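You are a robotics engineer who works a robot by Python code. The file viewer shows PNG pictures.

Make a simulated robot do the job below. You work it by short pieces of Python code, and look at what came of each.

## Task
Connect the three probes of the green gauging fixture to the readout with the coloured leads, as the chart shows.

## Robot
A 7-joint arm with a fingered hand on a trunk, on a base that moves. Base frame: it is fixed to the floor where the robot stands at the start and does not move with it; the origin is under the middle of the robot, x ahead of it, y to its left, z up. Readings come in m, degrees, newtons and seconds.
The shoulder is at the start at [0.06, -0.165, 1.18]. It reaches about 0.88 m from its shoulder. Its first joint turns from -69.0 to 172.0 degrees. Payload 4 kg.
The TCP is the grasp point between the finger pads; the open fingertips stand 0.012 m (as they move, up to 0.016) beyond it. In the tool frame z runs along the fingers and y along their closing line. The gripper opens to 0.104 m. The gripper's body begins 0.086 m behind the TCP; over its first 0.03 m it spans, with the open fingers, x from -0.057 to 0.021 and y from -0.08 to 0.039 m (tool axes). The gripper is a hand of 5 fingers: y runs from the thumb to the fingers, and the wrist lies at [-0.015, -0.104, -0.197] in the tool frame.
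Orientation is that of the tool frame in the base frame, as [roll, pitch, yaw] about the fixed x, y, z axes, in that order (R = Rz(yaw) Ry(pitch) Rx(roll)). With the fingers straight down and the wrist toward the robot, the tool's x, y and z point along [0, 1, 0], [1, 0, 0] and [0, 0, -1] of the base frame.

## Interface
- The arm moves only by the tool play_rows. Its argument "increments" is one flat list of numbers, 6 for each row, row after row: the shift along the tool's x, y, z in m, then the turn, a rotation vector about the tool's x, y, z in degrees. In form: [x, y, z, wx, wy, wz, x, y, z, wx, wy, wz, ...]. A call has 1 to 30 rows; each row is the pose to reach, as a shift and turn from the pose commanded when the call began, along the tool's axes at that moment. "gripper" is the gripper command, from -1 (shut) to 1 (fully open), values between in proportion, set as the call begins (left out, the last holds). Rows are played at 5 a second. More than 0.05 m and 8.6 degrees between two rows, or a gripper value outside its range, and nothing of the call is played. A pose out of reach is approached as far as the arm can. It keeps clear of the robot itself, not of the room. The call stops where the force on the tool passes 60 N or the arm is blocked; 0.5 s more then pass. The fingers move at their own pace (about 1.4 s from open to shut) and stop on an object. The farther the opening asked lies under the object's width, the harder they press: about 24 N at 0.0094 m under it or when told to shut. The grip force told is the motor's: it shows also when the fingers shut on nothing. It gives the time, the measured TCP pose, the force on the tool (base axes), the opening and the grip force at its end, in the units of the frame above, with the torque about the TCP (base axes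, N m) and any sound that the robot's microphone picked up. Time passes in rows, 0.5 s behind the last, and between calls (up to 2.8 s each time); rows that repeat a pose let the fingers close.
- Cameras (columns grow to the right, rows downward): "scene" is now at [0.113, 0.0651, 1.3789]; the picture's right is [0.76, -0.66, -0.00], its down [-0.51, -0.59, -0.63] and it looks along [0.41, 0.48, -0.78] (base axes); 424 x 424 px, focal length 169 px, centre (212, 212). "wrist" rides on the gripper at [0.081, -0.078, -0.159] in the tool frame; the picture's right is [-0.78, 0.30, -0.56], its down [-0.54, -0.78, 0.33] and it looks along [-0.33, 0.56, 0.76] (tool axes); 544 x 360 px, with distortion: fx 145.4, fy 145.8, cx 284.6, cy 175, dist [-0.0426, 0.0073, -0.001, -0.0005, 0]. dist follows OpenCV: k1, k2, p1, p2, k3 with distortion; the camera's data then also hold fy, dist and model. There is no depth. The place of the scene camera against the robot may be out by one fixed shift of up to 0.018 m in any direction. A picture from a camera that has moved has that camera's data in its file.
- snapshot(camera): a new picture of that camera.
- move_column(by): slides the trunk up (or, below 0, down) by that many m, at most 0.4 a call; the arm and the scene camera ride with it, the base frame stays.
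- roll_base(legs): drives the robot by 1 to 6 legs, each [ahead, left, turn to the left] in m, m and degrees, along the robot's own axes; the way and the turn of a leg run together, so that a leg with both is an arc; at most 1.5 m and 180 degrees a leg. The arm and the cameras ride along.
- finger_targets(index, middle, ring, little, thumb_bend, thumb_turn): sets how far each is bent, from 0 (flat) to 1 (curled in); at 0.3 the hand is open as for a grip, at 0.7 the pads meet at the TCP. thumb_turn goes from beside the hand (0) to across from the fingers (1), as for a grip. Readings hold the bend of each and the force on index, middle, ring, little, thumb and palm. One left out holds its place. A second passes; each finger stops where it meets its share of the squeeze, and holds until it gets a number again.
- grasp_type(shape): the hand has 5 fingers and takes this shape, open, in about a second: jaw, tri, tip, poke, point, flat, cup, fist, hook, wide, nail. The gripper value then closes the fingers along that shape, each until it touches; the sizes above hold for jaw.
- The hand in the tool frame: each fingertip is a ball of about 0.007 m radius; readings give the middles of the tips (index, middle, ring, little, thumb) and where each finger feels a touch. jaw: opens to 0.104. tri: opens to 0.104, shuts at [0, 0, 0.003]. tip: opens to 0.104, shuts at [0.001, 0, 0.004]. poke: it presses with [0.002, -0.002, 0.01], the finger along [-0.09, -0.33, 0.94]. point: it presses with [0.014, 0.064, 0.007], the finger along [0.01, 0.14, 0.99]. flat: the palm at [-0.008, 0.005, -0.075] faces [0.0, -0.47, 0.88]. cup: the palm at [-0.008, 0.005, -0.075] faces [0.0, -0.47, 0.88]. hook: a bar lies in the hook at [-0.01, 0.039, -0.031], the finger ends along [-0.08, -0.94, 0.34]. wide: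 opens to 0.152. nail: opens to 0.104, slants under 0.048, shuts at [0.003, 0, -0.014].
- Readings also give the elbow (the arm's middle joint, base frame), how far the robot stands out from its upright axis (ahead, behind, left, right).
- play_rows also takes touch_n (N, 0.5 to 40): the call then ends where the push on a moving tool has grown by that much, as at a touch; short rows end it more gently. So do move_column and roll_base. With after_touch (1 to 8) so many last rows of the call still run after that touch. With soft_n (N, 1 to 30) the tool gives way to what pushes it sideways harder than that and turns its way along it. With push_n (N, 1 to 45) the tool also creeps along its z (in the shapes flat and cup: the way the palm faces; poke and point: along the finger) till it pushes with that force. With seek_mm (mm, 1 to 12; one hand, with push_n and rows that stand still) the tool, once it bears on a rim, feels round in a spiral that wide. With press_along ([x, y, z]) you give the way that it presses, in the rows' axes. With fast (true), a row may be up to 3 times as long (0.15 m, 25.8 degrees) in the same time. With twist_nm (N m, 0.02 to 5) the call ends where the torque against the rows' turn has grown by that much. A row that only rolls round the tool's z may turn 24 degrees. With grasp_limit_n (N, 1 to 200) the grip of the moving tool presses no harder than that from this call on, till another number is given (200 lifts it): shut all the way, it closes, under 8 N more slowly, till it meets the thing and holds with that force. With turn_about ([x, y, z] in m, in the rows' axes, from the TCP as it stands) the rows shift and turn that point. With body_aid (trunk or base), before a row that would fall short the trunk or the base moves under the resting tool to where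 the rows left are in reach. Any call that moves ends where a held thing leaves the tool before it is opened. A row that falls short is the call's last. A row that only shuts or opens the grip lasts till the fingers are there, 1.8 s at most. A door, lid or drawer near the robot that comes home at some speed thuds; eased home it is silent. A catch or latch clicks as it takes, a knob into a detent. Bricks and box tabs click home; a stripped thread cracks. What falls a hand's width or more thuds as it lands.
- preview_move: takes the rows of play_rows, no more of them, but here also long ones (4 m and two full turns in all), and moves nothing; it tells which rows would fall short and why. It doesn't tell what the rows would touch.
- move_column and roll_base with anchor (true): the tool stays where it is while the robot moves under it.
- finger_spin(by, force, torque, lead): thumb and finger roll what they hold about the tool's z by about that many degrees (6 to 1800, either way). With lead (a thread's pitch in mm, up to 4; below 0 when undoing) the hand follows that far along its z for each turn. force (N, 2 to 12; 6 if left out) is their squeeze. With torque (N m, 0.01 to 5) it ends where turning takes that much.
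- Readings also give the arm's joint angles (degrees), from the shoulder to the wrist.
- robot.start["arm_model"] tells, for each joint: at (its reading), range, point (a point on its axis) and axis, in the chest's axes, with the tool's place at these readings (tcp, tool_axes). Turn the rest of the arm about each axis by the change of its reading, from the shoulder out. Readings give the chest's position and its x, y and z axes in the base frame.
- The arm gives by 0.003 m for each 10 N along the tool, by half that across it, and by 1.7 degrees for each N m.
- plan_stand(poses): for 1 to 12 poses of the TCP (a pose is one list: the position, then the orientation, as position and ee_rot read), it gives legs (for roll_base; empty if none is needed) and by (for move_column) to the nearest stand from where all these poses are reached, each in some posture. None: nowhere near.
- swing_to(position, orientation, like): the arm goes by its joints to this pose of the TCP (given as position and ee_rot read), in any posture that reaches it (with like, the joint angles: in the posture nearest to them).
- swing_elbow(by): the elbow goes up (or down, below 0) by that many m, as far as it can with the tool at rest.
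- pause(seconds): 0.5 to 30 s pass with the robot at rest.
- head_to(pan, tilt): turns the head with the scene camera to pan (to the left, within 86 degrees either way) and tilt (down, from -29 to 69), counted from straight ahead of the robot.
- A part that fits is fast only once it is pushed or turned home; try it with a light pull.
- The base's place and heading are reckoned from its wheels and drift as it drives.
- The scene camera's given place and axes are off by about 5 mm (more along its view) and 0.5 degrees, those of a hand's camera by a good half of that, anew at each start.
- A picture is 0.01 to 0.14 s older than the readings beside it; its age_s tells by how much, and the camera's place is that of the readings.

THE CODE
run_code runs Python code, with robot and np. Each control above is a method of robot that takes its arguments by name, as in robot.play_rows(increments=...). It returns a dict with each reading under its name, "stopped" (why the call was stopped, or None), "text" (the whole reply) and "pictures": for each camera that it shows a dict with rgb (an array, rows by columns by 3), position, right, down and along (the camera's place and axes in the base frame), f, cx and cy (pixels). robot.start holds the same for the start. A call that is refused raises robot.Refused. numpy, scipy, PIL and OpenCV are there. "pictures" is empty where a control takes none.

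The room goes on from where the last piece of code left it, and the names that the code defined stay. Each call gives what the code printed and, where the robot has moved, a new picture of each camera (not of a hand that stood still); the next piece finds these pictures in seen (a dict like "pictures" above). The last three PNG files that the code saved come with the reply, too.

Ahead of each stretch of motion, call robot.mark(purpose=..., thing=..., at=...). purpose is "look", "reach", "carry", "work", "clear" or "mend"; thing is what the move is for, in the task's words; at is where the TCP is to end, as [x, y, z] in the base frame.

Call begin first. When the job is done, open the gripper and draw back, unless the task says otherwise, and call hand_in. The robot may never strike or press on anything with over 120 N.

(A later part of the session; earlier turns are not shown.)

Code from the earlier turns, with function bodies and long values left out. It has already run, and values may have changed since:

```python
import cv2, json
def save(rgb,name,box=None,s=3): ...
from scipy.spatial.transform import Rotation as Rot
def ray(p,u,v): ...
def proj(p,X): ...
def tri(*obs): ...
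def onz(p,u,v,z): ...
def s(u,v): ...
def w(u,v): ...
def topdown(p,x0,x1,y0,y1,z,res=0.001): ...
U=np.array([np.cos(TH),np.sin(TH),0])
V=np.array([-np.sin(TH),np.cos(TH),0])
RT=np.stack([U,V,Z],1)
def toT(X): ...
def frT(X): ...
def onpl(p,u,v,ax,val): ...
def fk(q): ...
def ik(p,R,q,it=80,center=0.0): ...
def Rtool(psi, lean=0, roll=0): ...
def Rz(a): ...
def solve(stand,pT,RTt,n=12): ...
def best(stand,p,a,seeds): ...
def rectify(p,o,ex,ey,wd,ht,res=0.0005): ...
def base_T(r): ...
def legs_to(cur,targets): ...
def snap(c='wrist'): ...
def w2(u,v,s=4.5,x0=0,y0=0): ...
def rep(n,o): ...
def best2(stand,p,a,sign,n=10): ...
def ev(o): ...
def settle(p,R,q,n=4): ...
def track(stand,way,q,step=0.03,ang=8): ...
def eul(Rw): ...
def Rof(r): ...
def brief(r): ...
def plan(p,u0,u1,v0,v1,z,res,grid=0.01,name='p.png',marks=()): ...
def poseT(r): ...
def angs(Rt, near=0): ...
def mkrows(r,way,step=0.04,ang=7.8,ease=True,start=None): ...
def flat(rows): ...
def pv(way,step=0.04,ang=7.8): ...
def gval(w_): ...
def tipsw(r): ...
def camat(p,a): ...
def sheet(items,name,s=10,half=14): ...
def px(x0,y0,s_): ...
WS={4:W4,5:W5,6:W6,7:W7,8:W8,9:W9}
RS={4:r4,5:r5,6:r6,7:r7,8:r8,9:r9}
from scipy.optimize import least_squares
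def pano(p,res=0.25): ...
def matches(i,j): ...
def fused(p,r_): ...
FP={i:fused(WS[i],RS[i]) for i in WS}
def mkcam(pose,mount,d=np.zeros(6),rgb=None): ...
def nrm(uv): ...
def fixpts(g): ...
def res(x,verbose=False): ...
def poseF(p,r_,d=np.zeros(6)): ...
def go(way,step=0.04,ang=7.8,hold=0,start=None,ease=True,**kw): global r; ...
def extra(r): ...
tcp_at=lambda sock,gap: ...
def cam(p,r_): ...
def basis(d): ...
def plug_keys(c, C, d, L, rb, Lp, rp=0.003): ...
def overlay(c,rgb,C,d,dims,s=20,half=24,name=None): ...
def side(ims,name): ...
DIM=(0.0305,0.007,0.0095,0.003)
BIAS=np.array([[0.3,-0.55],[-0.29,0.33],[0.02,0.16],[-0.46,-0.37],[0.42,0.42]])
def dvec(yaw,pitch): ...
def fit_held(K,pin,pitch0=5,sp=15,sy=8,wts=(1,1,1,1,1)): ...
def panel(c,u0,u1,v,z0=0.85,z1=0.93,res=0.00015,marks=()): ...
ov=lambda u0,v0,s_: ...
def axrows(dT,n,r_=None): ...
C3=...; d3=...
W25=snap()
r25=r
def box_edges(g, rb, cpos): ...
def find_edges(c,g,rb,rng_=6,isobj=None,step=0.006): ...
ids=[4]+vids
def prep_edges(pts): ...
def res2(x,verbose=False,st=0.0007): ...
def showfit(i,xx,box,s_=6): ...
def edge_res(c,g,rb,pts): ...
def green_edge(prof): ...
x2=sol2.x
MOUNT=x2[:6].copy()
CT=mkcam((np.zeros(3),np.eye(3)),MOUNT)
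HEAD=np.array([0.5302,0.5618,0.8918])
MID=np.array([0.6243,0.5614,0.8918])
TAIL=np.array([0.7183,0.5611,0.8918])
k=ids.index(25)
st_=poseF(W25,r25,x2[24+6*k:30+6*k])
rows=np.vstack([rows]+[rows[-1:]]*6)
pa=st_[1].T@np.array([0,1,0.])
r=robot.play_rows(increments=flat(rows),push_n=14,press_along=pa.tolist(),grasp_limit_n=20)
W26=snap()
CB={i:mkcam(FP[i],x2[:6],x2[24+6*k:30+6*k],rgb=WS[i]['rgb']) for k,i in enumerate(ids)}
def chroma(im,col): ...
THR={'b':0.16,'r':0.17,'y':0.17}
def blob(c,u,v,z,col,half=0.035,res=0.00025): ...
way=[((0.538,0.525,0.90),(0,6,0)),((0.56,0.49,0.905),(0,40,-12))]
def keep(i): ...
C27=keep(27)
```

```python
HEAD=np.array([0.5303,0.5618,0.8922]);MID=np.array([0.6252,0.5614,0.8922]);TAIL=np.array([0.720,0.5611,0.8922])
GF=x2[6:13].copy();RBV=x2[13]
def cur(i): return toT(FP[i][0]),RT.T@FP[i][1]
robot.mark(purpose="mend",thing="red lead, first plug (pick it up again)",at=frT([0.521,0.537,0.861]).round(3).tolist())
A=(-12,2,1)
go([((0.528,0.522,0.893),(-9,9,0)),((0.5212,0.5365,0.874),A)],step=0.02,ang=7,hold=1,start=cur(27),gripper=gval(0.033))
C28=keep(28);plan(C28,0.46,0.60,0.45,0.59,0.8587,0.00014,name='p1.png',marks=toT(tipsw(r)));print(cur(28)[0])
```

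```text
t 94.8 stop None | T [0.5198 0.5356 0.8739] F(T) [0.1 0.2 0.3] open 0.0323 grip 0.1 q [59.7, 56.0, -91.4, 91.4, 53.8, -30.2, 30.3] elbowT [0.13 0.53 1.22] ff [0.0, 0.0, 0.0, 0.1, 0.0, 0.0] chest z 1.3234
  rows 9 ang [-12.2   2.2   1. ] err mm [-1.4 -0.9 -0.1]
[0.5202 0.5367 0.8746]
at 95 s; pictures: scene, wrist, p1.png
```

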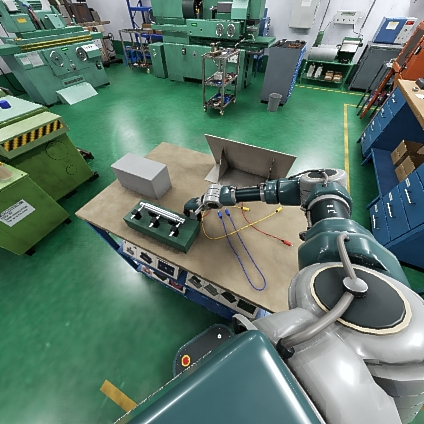

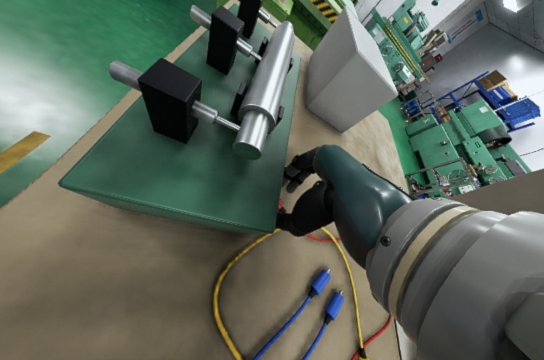

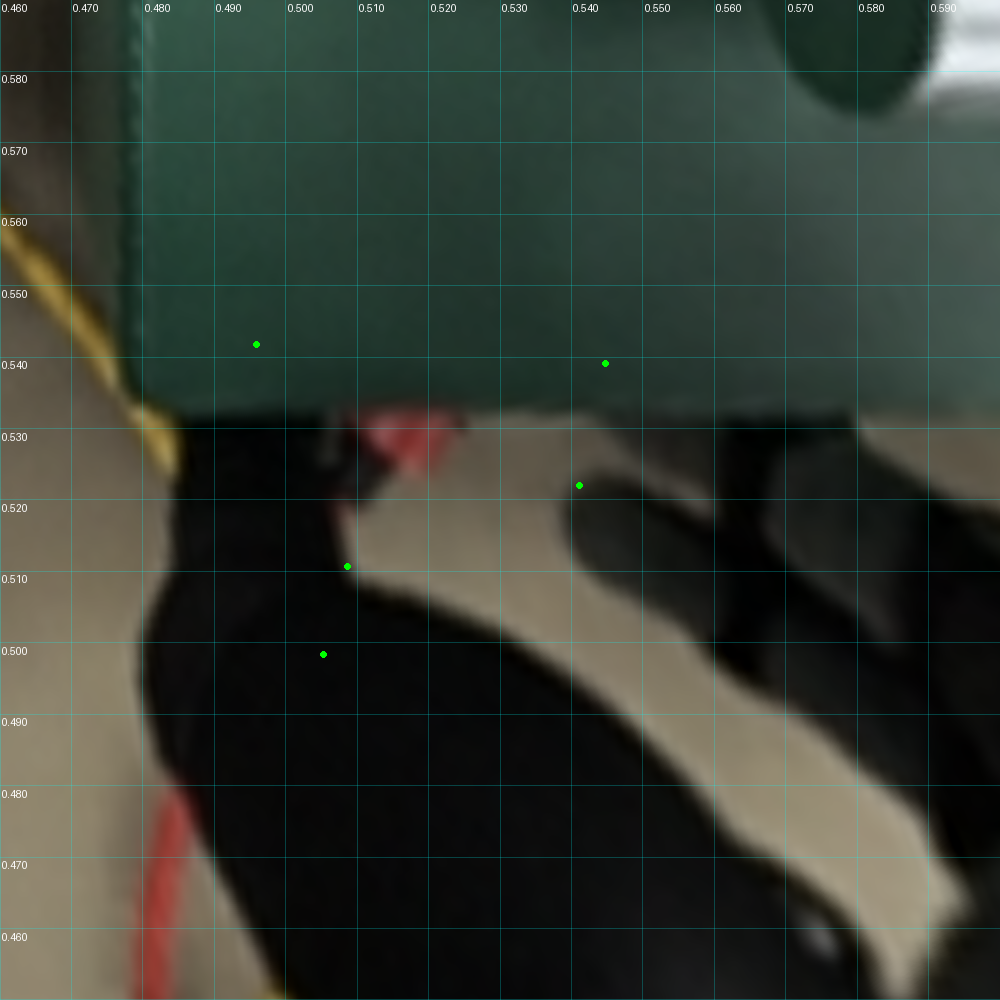

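```python
go([((0.521,0.538,0.857),(-12,1,1))],step=0.005,touch_n=3,ease=False,start=cur(28));print(r.get('touch'))
if toT(r['position'])[2]<0.8645:
    r=robot.play_rows(increments=[0]*6*3,gripper=-1,grasp_limit_n=7,push_n=3);brief(r);extra(r);print(r['fingertips'],r.get('touch'))
C29=keep(29);print(cur(29)[0],angs(cur(29)[1]))
sheet([('',WS[29],282,196)],'sh.png',s=15,half=25)
```

```text
t 96.2 stop stopped in row 4: the force on the tool changed by as much as was asked; the commanded pose now lies on the row's line, as far along as the tool got | T [0.5214 0.5373 0.863 ] F(T) [ 1.1 -0.3  0.9] open 0.0331 grip 0.0 q [58.0, 55.0, -90.9, 90.3, 50.9, -29.4, 31.3] elbowT [0.13 0.53 1.21] ff [0.0, 0.9, 0.0, 0.1, 0.0, 0.0] chest z 1.3233
  rows 4 ang [-11.6   1.3   0.6] err mm [ 0.4 -0.7  6. ]
  >> stopped in row 4: the force on the tool changed by as much as was asked; the commanded pose now lies on the row's line, as far along as the tool got
[None, [-0.0128, 0.021, 0.0115], None, None, None]
t 98.5 stop None | T [0.5213 0.5372 0.8629] F(T) [ 0.5 -1.   2.8] open 0.0104 grip 7.7 q [58.1, 54.8, -91.0, 90.2, 50.9, -30.0, 31.3] elbowT [0.14 0.53 1.21] ff [5.4, 3.6, 0.0, 0.0, 6.6, 0.0] chest z 1.3233
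  >> mean force: [0.15, -0.79, 2.95]
[[0.0098, 0.0152, 0.0038], [-0.0081, 0.011, 0.004], [-0.0244, -0.0061, -0.063], [-0.0352, -0.0062, -0.068], [-0.0005, -0.0135, 0.0028]] [[0.0078, 0.0117, 0.0057], [-0.0072, 0.0053, 0.0044], None, None, [-0.0018, -0.0078, 0.0029]]
[0.5211 0.5374 0.8631] [-11.7809   1.0655   1.0261]
at 98 s; pictures: scene, wrist, sh.png
```

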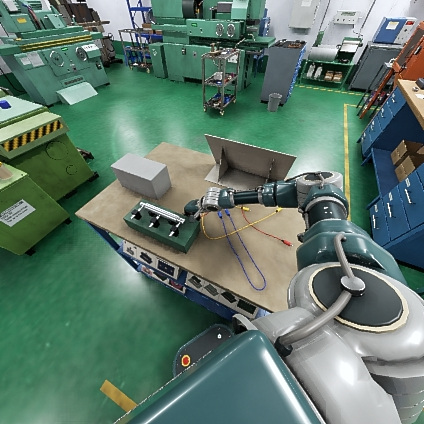

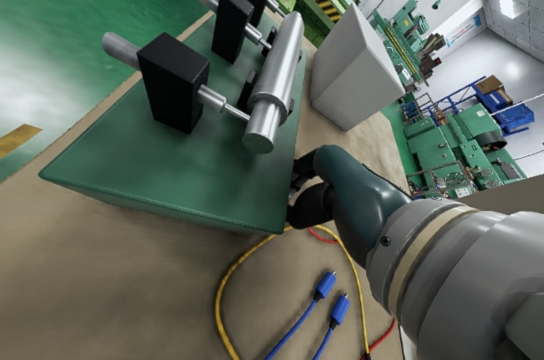

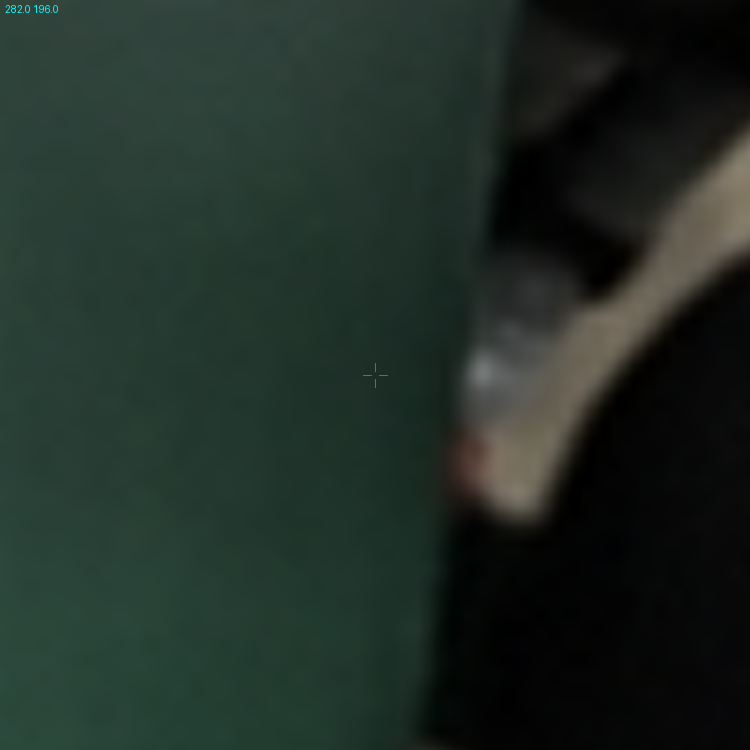

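```python
robot.mark(purpose="carry",thing="red lead, first plug, to the fixture's HEAD socket",at=frT([0.53,0.53,0.897]).round(3).tolist())
go([((0.521,0.529,0.8635),(-9,1,1)),((0.523,0.518,0.878),(-4,4,1)),((0.529,0.513,0.895),(3,12,0))],step=0.009,ang=5,hold=1,start=cur(29),grasp_limit_n=10)
print(r['fingertips'],r.get('touch'))
C30=keep(30)
side([overlay(CT,WS[30]['rgb'],np.array([0.002,0,0.005]),dvec(5,0),DIM,s=15)],'sh.png')
```

```text
t 100.4 stop None | T [0.5287 0.5132 0.8932] F(T) [-0.5 -0.1 -0.5] open 0.0106 grip 9.7 q [61.5, 53.8, -88.0, 75.0, 111.4, -35.0, -32.5] elbowT [0.14 0.53 1.22] ff [4.2, 4.6, 0.1, 0.0, 9.0, 0.0] chest z 1.3248
  rows 8 ang [ 3.1 12.3 -0.3] err mm [-0.3  0.2 -1.8]
[[0.0098, 0.0152, 0.0038], [-0.0088, 0.0111, 0.0045], [-0.0249, -0.0051, -0.0656], [-0.0366, -0.0064, -0.0714], [-0.0005, -0.0135, 0.0028]] [[0.0099, 0.0103, 0.0045], [-0.0082, 0.0056, 0.0038], None, None, [-0.0012, -0.0067, 0.0029]]
at 100 s; pictures: scene, wrist, sh.png
```

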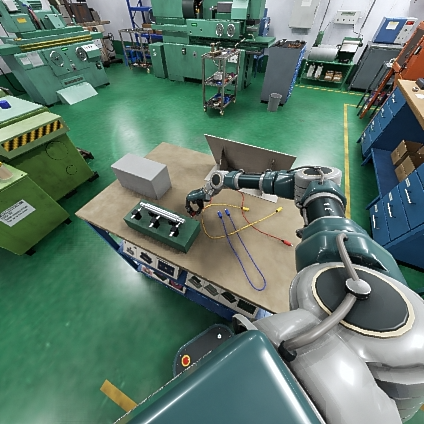

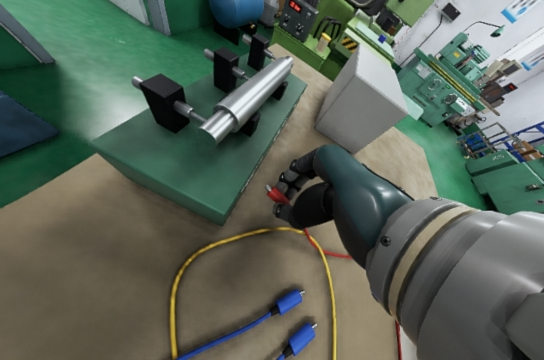

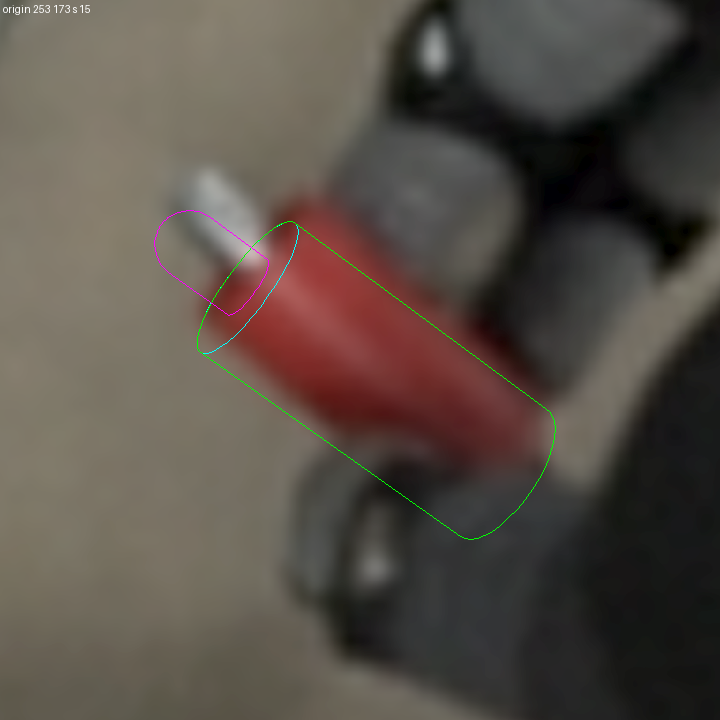

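```python
DIM=(0.0305,0.0075,0.0095,0.003)
def fit_held(K,pin,pitch0=0,sp=3,yaw0=0,sy=8,wts=(1,1,1,1,1),sz=0.0008):
    K=np.array(K,float)+BIAS;wt=np.array(wts,float)[:,None]
    def f(p_):
        d=dvec(p_[3],p_[4]);k=plug_keys(CT,p_[:3],d,0.0313,0.0067,0.0096)
        e_=min((((k-K)*wt).ravel(),((k[[0,2,1,4,3]]-K)*wt).ravel()),key=lambda e_:(e_**2).sum())
        q=p_[:3]+d*(pin[0]-p_[0])/d[0]
        return np.r_[e_/0.45,(q[1]-pin[1])/0.0015,(q[2]-pin[2])/sz,(p_[4]-pitch0)/sp,(p_[3]-yaw0)/sy]
    so=least_squares(f,np.r_[pin,yaw0,pitch0],x_scale=[1e-3]*3+[1,1]);sd=np.sqrt(np.diag(np.linalg.inv(so.jac.T@so.jac)))
    p_=so.x;d=dvec(p_[3],p_[4]);tip=p_[:3]+d*(0.0313/2+0.0096)
    print('C',p_[:3],'yaw,pitch',p_[3:].round(1),'sd',sd[3:].round(1),'tip',tip,'res',so.fun.round(1));return p_[:3],d,tip
o=ov(253,173,15)
C3,d3,tip=fit_held([o(*k) for k in [(178,168),(315,183),(198,308),(552,410),(470,520)]],(0.0,0.0005,0.0043),pitch0=1,sp=2,yaw0=12.4,sy=3,wts=(1,1,1,0.7,0.0))
def fixcorr(i,g=None,rb=None,isobj=green_edge,st=0.0008,rng_=4):
    g=GF if g is None else g;rb=RBV if rb is None else rb
    c=mkcam(FP[i],MOUNT,rgb=WS[i]['rgb']);pts=find_edges(c,g,rb,rng_=rng_,isobj=isobj);ep=prep_edges(pts)
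    f=lambda d:np.r_[np.arcsinh(edge_res(mkcam(FP[i],MOUNT,d),g,rb,ep)/0.2),d[:3]/st,d[3:]/np.radians(0.08)]
    so=least_squares(f,np.zeros(6),x_scale=1e-3);sd=np.sqrt(np.diag(np.linalg.inv(so.jac.T@so.jac)))
    print('corr',i,(so.x[:3]@RT*1000).round(1),np.degrees(so.x[3:]).round(2),'sd',(sd[:3]*1000).round(1),'n',{''.join(map(str,k)):len(v[0]) for k,v in ep.items()},'med',np.median(np.abs(so.fun[:-6])).round(2))
    return toT(FP[i][0]+so.x[:3]),RT.T@Rot.from_rotvec(so.x[3:]).as_matrix()@FP[i][1]
for i in (27,28,29,30): p_=fixcorr(i)
st30=p_
side([overlay(CT,WS[30]['rgb'],C3,d3,DIM,s=15)],'sh.png')
```

```text
C [0.003  0.0018 0.0042] yaw,pitch [12.3  0.1] sd [1.5 1.8] tip [0.0277 0.0071 0.0042] res [-0.8  1.4 -0.5 -0.2  0.8 -1.8  0.5  1.  -0.  -0.   0.4 -0.1 -0.5 -0. ]
corr 27 [-0.3 -0.4  0.3] [ 0.   -0.03 -0.01] sd [0.2 0.3 0.4] n {'000': 40, '100': 8, '111': 9, '201': 6, '210': 2} med 0.18
corr 28 [ 0.5 -0.5 -0.2] [ 0.01 -0.02  0.07] sd [0.1 0.1 0.2] n {'001': 22, '011': 24, '100': 11, '201': 6} med 0.19
corr 29 [ 0.3 -0.3 -0.5] [ 0.01 -0.03  0.04] sd [0.2 0.1 0.2] n {'001': 15, '011': 12, '100': 9, '111': 1, '201': 7} med 0.26
corr 30 [-0.  -0.7 -0.1] [-0.01  0.   -0.  ] sd [0.2 0.2 0.4] n {'000': 38, '100': 19, '111': 8, '201': 9, '210': 10} med 0.42
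at 100 s; pictures: sh.png
```

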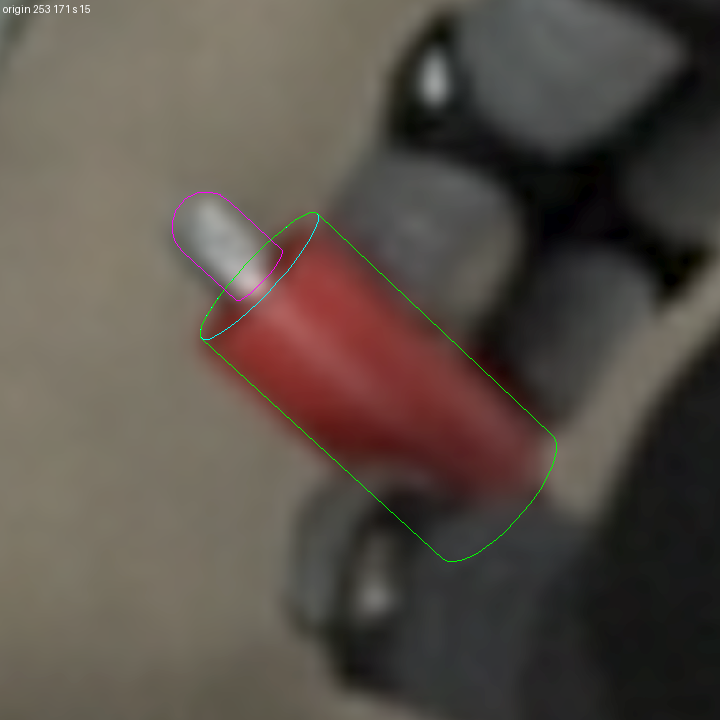

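```python
tip=np.array([0.0277,0.0070,0.0043]);A=(11.5,1.5,0);Ra=Rtool(*A);print(Ra@d3)
go([(tcp_at(HEAD,0.004),A)],step=0.008,ang=5,start=st30,hold=2,grasp_limit_n=12)
C31=keep(31);pf=fixcorr(31);print('tip-sock',(pf[0]+pf[1]@tip-HEAD)*1000);print(r['fingertips'],r.get('touch'))
def ovs(ii,C,d,g=1.3): side([overlay(CT,np.clip(WS[i]['rgb']*g,0,255).astype(np.uint8),C,d,DIM,s=15) for i in ii],'sh.png')
ovs((30,31),C3,d3)
```

```text
[0.0138 0.9996 0.0239]
t 101.7 stop None | T [0.5293 0.5279 0.896 ] F(T) [-0.1  0.4 -0.1] open 0.0103 grip 12.3 q [65.1, 54.6, -93.3, 83.2, 95.9, -30.7, -26.7] elbowT [0.14 0.53 1.24] ff [4.8, 5.3, 0.0, 0.0, 10.3, 0.1] chest z 1.3248
  rows 6 ang [11.2  1.3  0.3] err mm [ 0.3 -1.2  0.2]
  >> mean force: [0.45, 0.0, -0.41]
corr 31 [ 0.2  0.1 -1. ] [-0.04 -0.02  0.06] sd [0.2 0.1 0.5] n {'001': 21, '100': 17, '200': 9, '201': 10} med 0.29
tip-sock [ 0.9992 -4.6748 -0.8926]
[[0.0085, 0.0139, 0.004], [-0.0088, 0.0111, 0.0045], [-0.0249, -0.0051, -0.0656], [-0.0366, -0.0064, -0.0714], [-0.0005, -0.0135, 0.0028]] [[0.0105, 0.0085, 0.0037], [-0.0073, 0.0057, 0.0043], None, None, [-0.0015, -0.008, 0.0036]]
at 102 s; pictures: scene, wrist, sh.png
```

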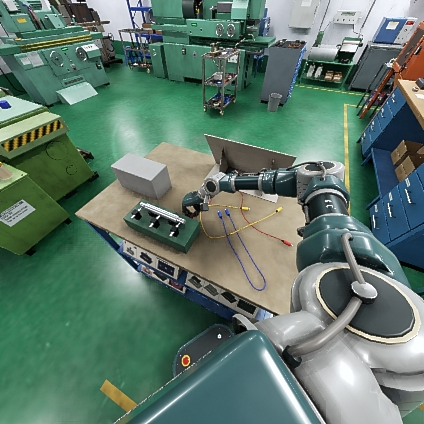

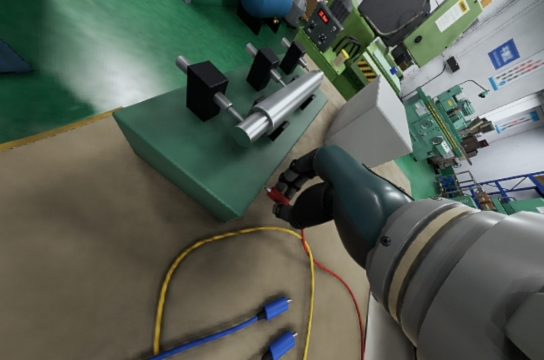

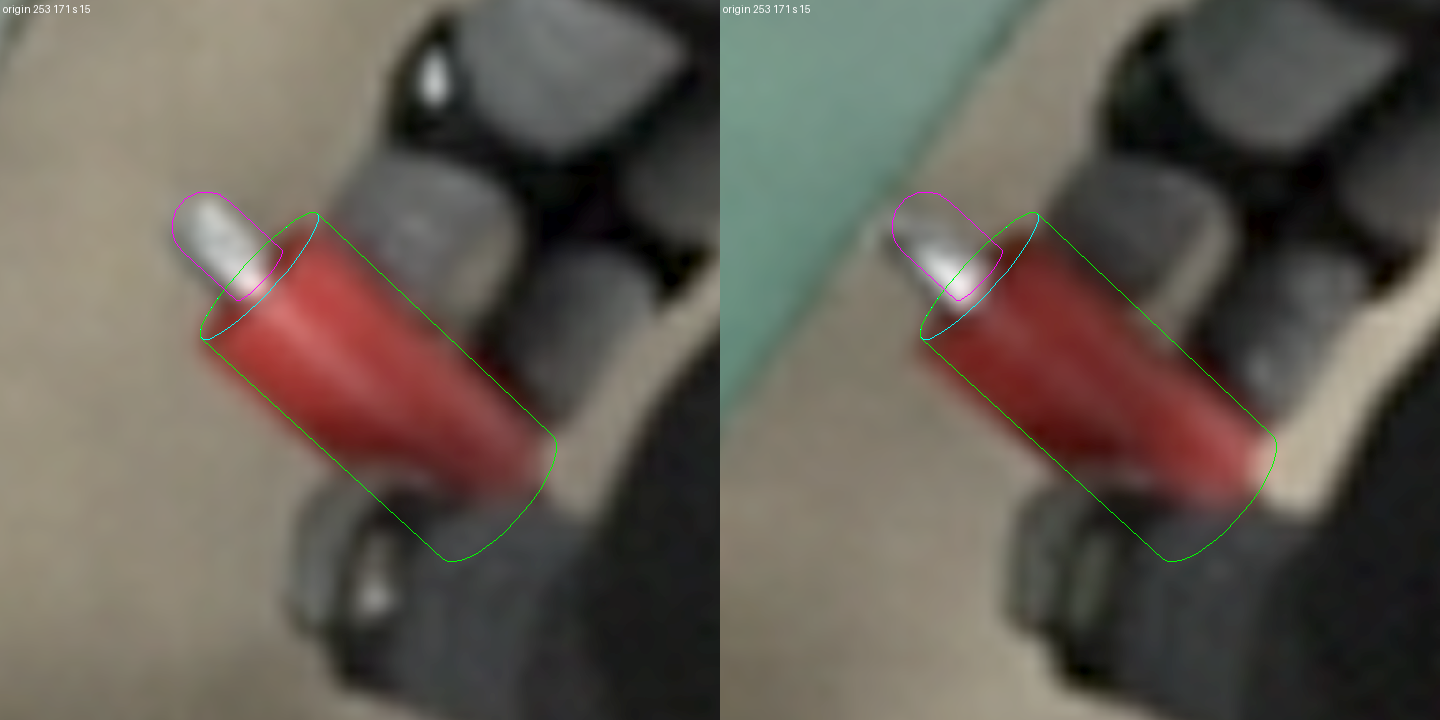

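```python
tip=np.array([0.0279,0.0057,0.0043]);A=(10,1.3,0);Ra=Rtool(*A)
robot.mark(purpose="work",thing="red plug into the fixture's HEAD socket",at=frT(tcp_at(HEAD,-0.0095)).round(3).tolist())
go([(tcp_at(HEAD,0.002),A),(tcp_at(HEAD,-0.012),A)],step=0.002,ang=2,start=pf,touch_n=3,ease=False)
C32=keep(32);pf=fixcorr(32);print('tip-sock',(pf[0]+pf[1]@tip-HEAD)*1000);print(r['fingertips'],r.get('touch'))
ovs((31,32),C3,d3)
```

```text
t 103.6 stop stopped in row 7: the force on the tool changed by as much as was asked; the commanded pose now lies on the row's line, as far along as the tool got | T [0.5286 0.5357 0.8964] F(T) [ 0.9 -0.6 -0.6] open 0.0101 grip 12.3 q [65.3, 55.2, -94.0, 85.5, 92.7, -29.6, -22.0] elbowT [0.14 0.53 1.24] ff [6.2, 5.4, 0.0, 0.0, 10.8, 0.1] chest z 1.3248
  rows 9 ang [10.   1.7  0. ] err mm [-0.9 -9.5  0.5]
  >> stopped in row 7: the force on the tool changed by as much as was asked; the commanded pose now lies on the row's line, as far along as the tool got
corr 32 [ 0.3 -0.3 -0.8] [-0.01 -0.01  0.01] sd [0.2 0.1 0.5] n {'001': 14, '100': 16, '200': 10, '201': 10} med 0.16
tip-sock [-0.1275  3.3843  0.5556]
[[0.0085, 0.0139, 0.004], [-0.0088, 0.0111, 0.0045], [-0.0249, -0.0051, -0.0656], [-0.0366, -0.0064, -0.0714], [-0.0005, -0.0135, 0.0028]] [[0.01, 0.009, 0.0047], [-0.0075, 0.0064, 0.0029], None, None, [-0.0008, -0.0077, 0.0027]]
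at 104 s; pictures: scene, wrist, sh.png
```

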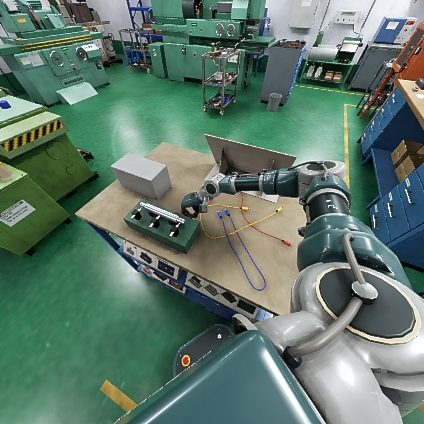

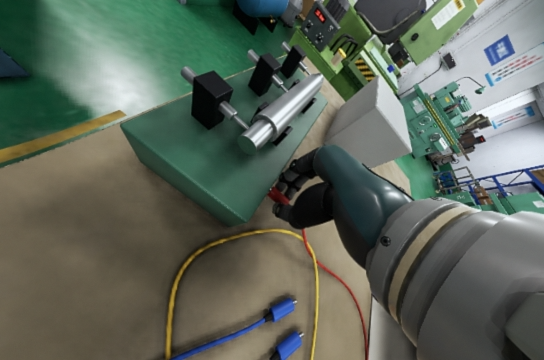

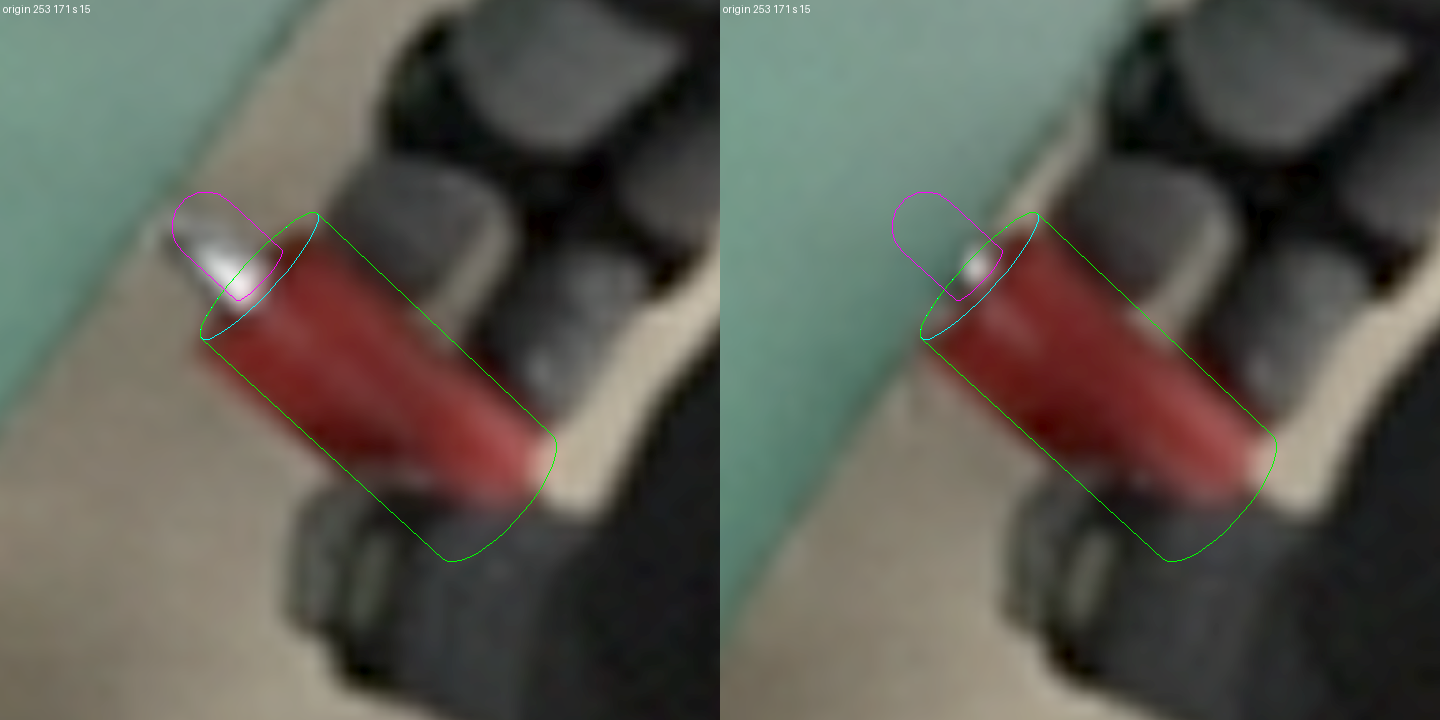

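```python
r=robot.play_rows(increments=axrows([0,0.012,-0.0003],8),touch_n=14,grasp_limit_n=16);brief(r);extra(r);print(r['fingertips'],r.get('touch'))
C33=keep(33);pf=fixcorr(33);print('tip-sock',(pf[0]+pf[1]@tip-HEAD)*1000,angs(pf[1]))
ovs((32,33),C3,d3)
```

```text
t 105.5 stop None | T [0.5295 0.5407 0.8955] F(T) [  3.1 -11.3   1. ] open 0.01 grip 15.7 q [65.6, 55.4, -94.7, 87.2, 89.0, -28.9, -18.1] elbowT [0.14 0.53 1.24] ff [8.3, 9.1, 0.1, 0.0, 14.3, 0.0] chest z 1.3248
[[0.0076, 0.0142, 0.0043], [-0.0082, 0.0109, 0.0027], [-0.0249, -0.0051, -0.0656], [-0.0366, -0.0064, -0.0714], [-0.001, -0.013, 0.0028]] [[0.0089, 0.0098, 0.004], [-0.0084, 0.0063, 0.0025], None, None, [-0.0017, -0.0075, 0.0032]]
corr 33 [-0.  -0.5 -0.5] [ 0.   -0.01  0.04] sd [0.2 0.1 0.5] n {'001': 7, '100': 18, '200': 10, '201': 10} med 0.14
tip-sock [ 0.3225  7.4476 -0.113 ] [ 9.8816  1.0243 -0.0617]
at 106 s; pictures: scene, wrist, sh.png
```

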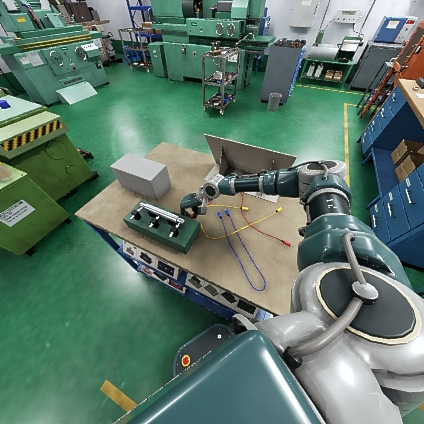

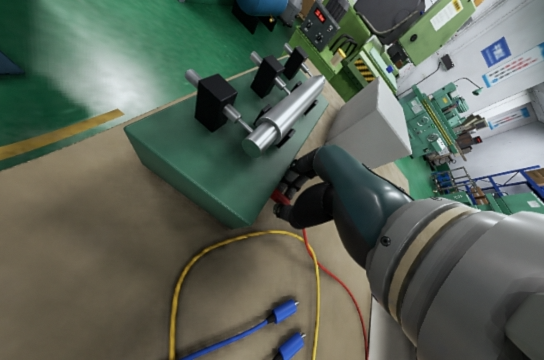

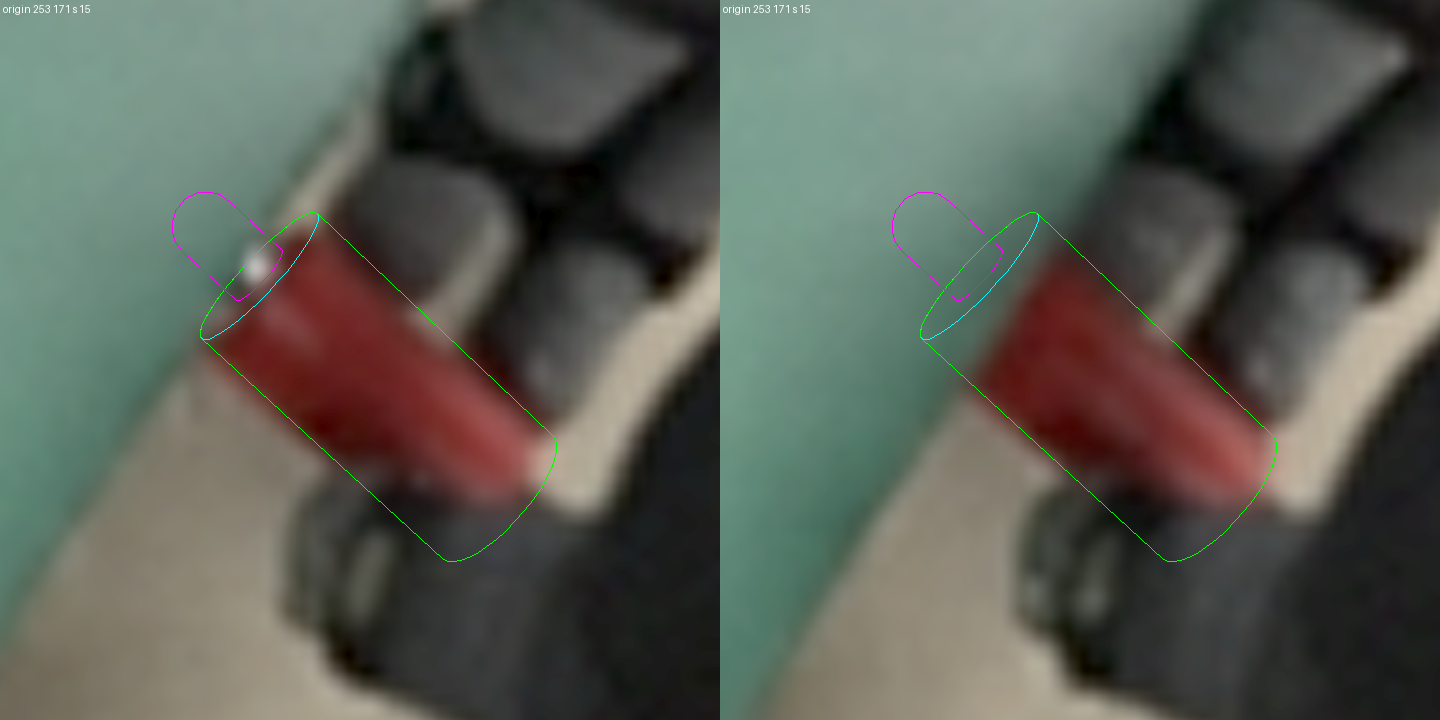

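```python
r=robot.play_rows(increments=axrows([0.001,0.008,0],6),touch_n=12,grasp_limit_n=22);brief(r);extra(r);print(r['fingertips'],r.get('touch'))
C34=keep(34);pf=fixcorr(34);print('tip-sock',(pf[0]+pf[1]@tip-HEAD)*1000,angs(pf[1]))
ovs((33,34),C3,d3)
```

```text
t 107.1 stop None | T [0.5292 0.5445 0.897 ] F(T) [  0.1 -18.1   0.9] open 0.0093 grip 21.9 q [65.7, 55.4, -95.0, 88.3, 86.7, -28.6, -14.9] elbowT [0.14 0.53 1.24] ff [26.1, 10.4, 0.0, 0.0, 20.9, 0.1] chest z 1.3255
  >> heard: snap
[[0.0068, 0.0127, 0.0036], [-0.0098, 0.011, 0.0027], [-0.0249, -0.0051, -0.0656], [-0.0366, -0.0064, -0.0714], [-0.0009, -0.0118, 0.0028]] [[0.0153, 0.0295, -0.0239], [-0.0087, 0.0064, 0.0028], None, None, [-0.0022, -0.007, 0.0024]]
corr 34 [ 0.9 -0.5 -0.8] [-0.01 -0.01  0.04] sd [0.2 0.1 0.5] n {'001': 9, '100': 17, '200': 9, '201': 10} med 0.17
tip-sock [ 0.8828 10.9081 -0.0487] [ 9.1801  1.3282 -0.1714]
at 107 s; pictures: scene, wrist, sh.png
```

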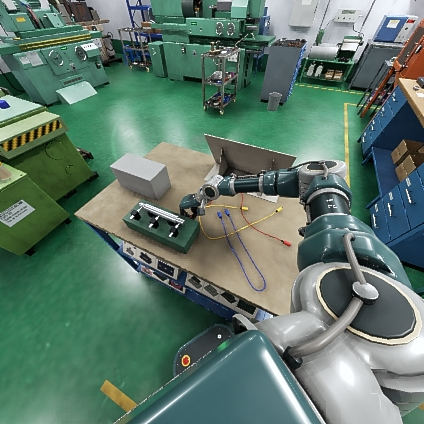

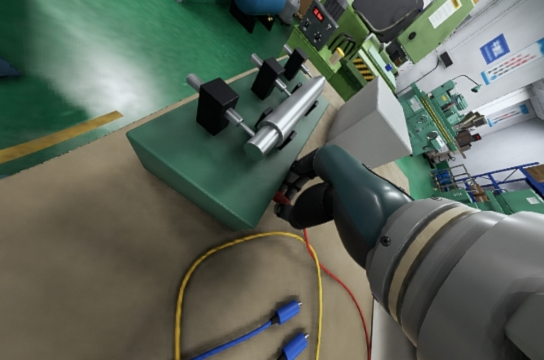

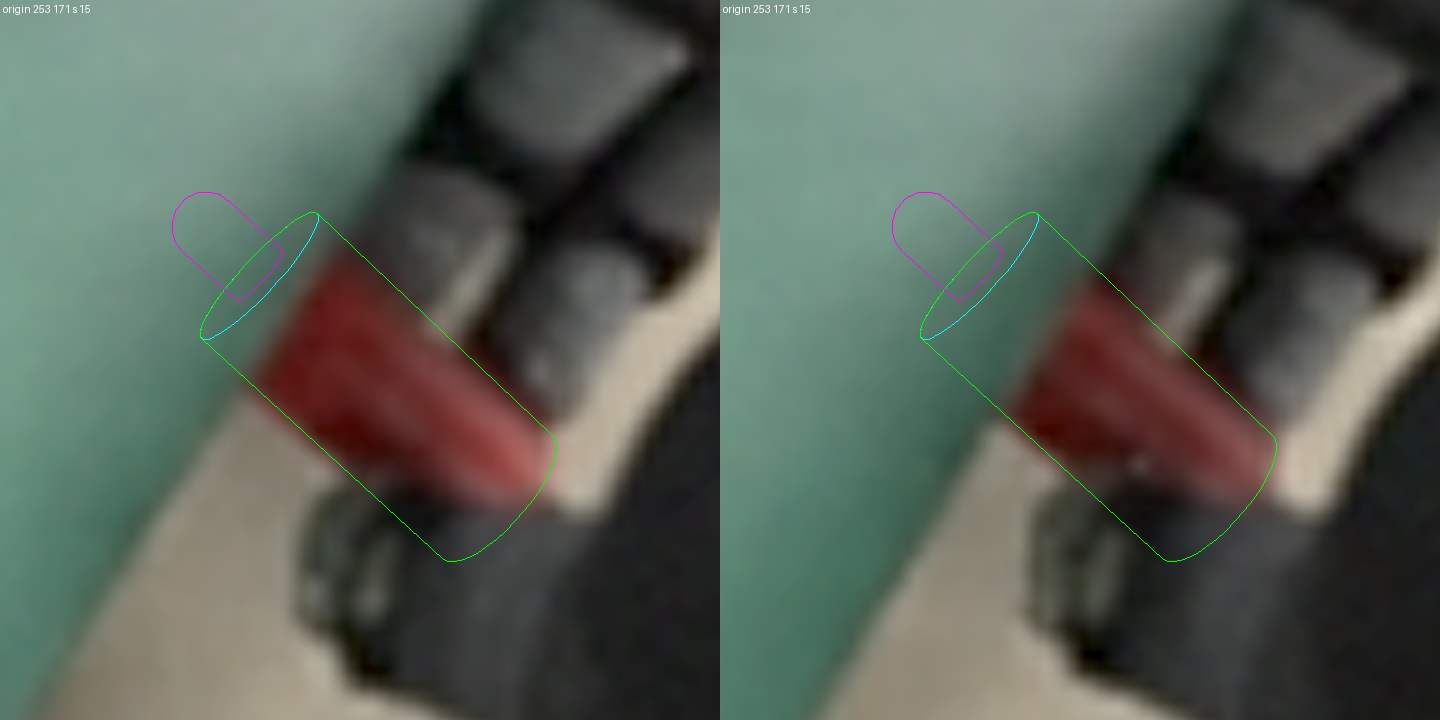

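```python
robot.mark(purpose="work",thing="red plug in HEAD: light pull to check it",at=r['position'])
rows=np.array(axrows([-0.0005,-0.017,0],5)).reshape(-1,6);rows=np.vstack([rows,rows[-1:],rows[-1:]])
r=robot.play_rows(increments=flat(rows),grasp_limit_n=14);brief(r);extra(r);print(np.array(r['mean force'])@RT,r['fingertips'],r.get('touch'))
C35=keep(35);pf=fixcorr(35);print('tip-sock',(pf[0]+pf[1]@tip-HEAD)*1000,angs(pf[1]))
ovs((34,35),C3,d3)
```

```text
t 108.6 stop None | T [0.531  0.5419 0.8962] F(T) [-2.1  3.5  1.5] open 0.01 grip 14.3 q [64.8, 55.0, -93.5, 85.7, 92.1, -29.6, -21.5] elbowT [0.14 0.53 1.23] ff [9.0, 6.2, 0.0, 0.1, 13.2, 0.1] chest z 1.3241
  >> mean force: [-2.02, 0.94, 1.74]
[-1.4439  1.6968  1.74  ] [[0.0083, 0.0139, 0.0037], [-0.0091, 0.0111, 0.0046], [-0.0249, -0.0051, -0.0656], [-0.0366, -0.0064, -0.0714], [-0.0001, -0.0122, 0.0034]] [[0.0089, 0.0105, 0.0045], [-0.0086, 0.0059, 0.0042], None, None, [-0.0013, -0.0071, 0.0023]]
corr 35 [-0.3 -0.  -0.6] [-0.   -0.    0.03] sd [0.2 0.1 0.5] n {'001': 8, '100': 16, '200': 10, '201': 10} med 0.16
tip-sock [ 0.7816  9.2238 -0.3228] [10.3369  1.8093 -0.1646]
at 109 s; pictures: scene, wrist, sh.png
```

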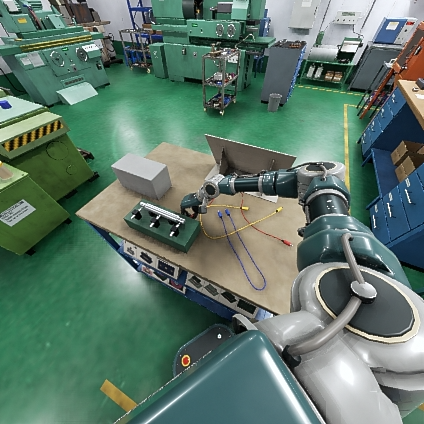

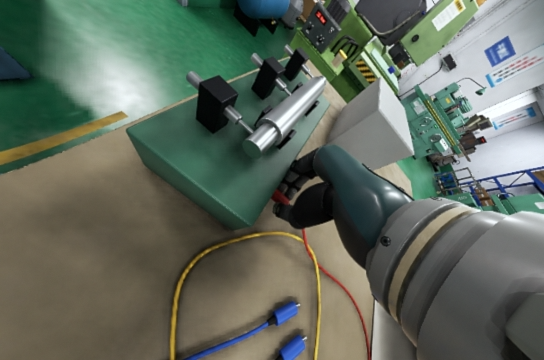

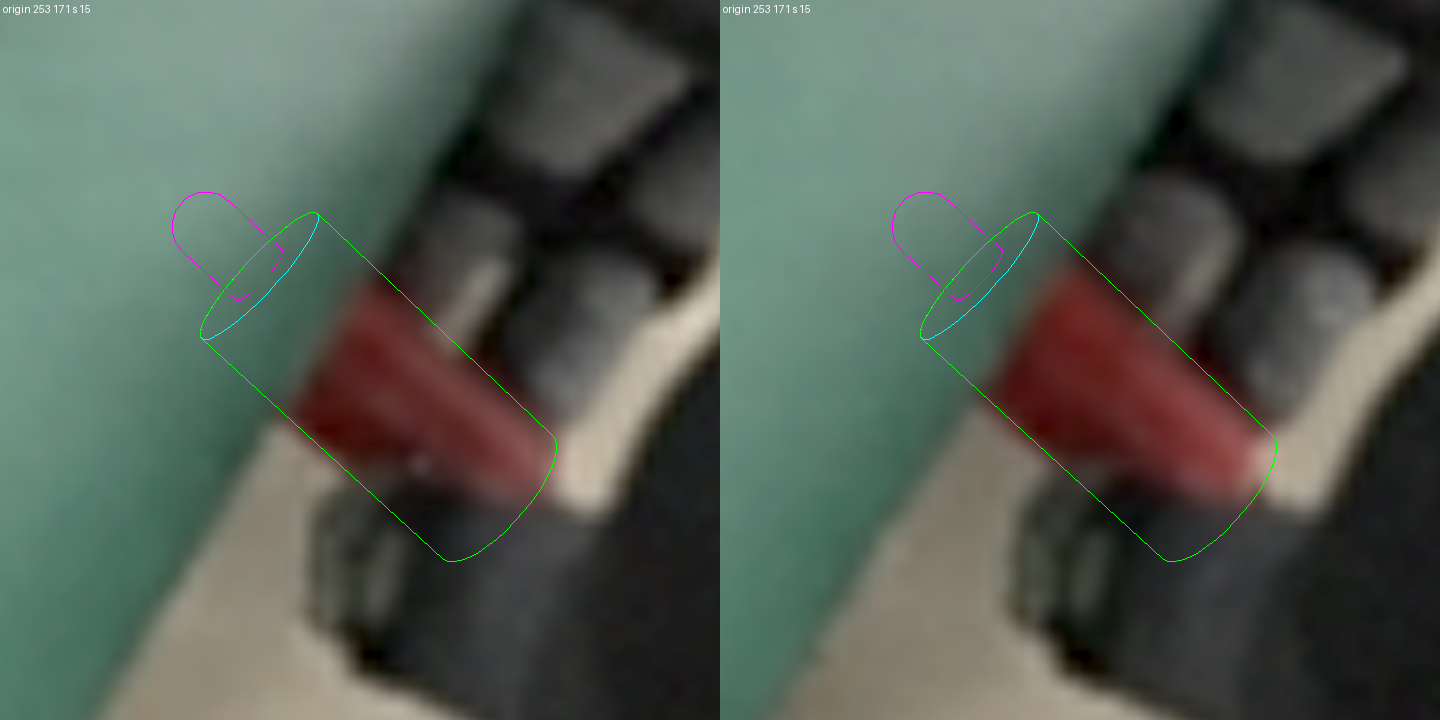

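```python
S=snap('scene')
def scam(S,dz=SC_OFF if 'SC_OFF' in globals() else np.zeros(3)):
    c=dict(S);c['position']=S['position']+dz;return c
print(toT(S['position']))
plan(S,-0.02,0.72,0.2,0.76,0.857,0.0006,0.05,name='p2.png')
plan(mkcam(FP[8],MOUNT,rgb=WS[8]['rgb']),0.1,0.62,0.22,0.62,0.857,0.0005,0.05,name='p1.png')
plan(C35,0.2,0.66,0.22,0.62,0.857,0.0005,0.05,name='p3.png')
```

```text
[0.2611 0.9127 1.5217]
at 109 s; pictures: p2.png, p1.png, p3.png
```

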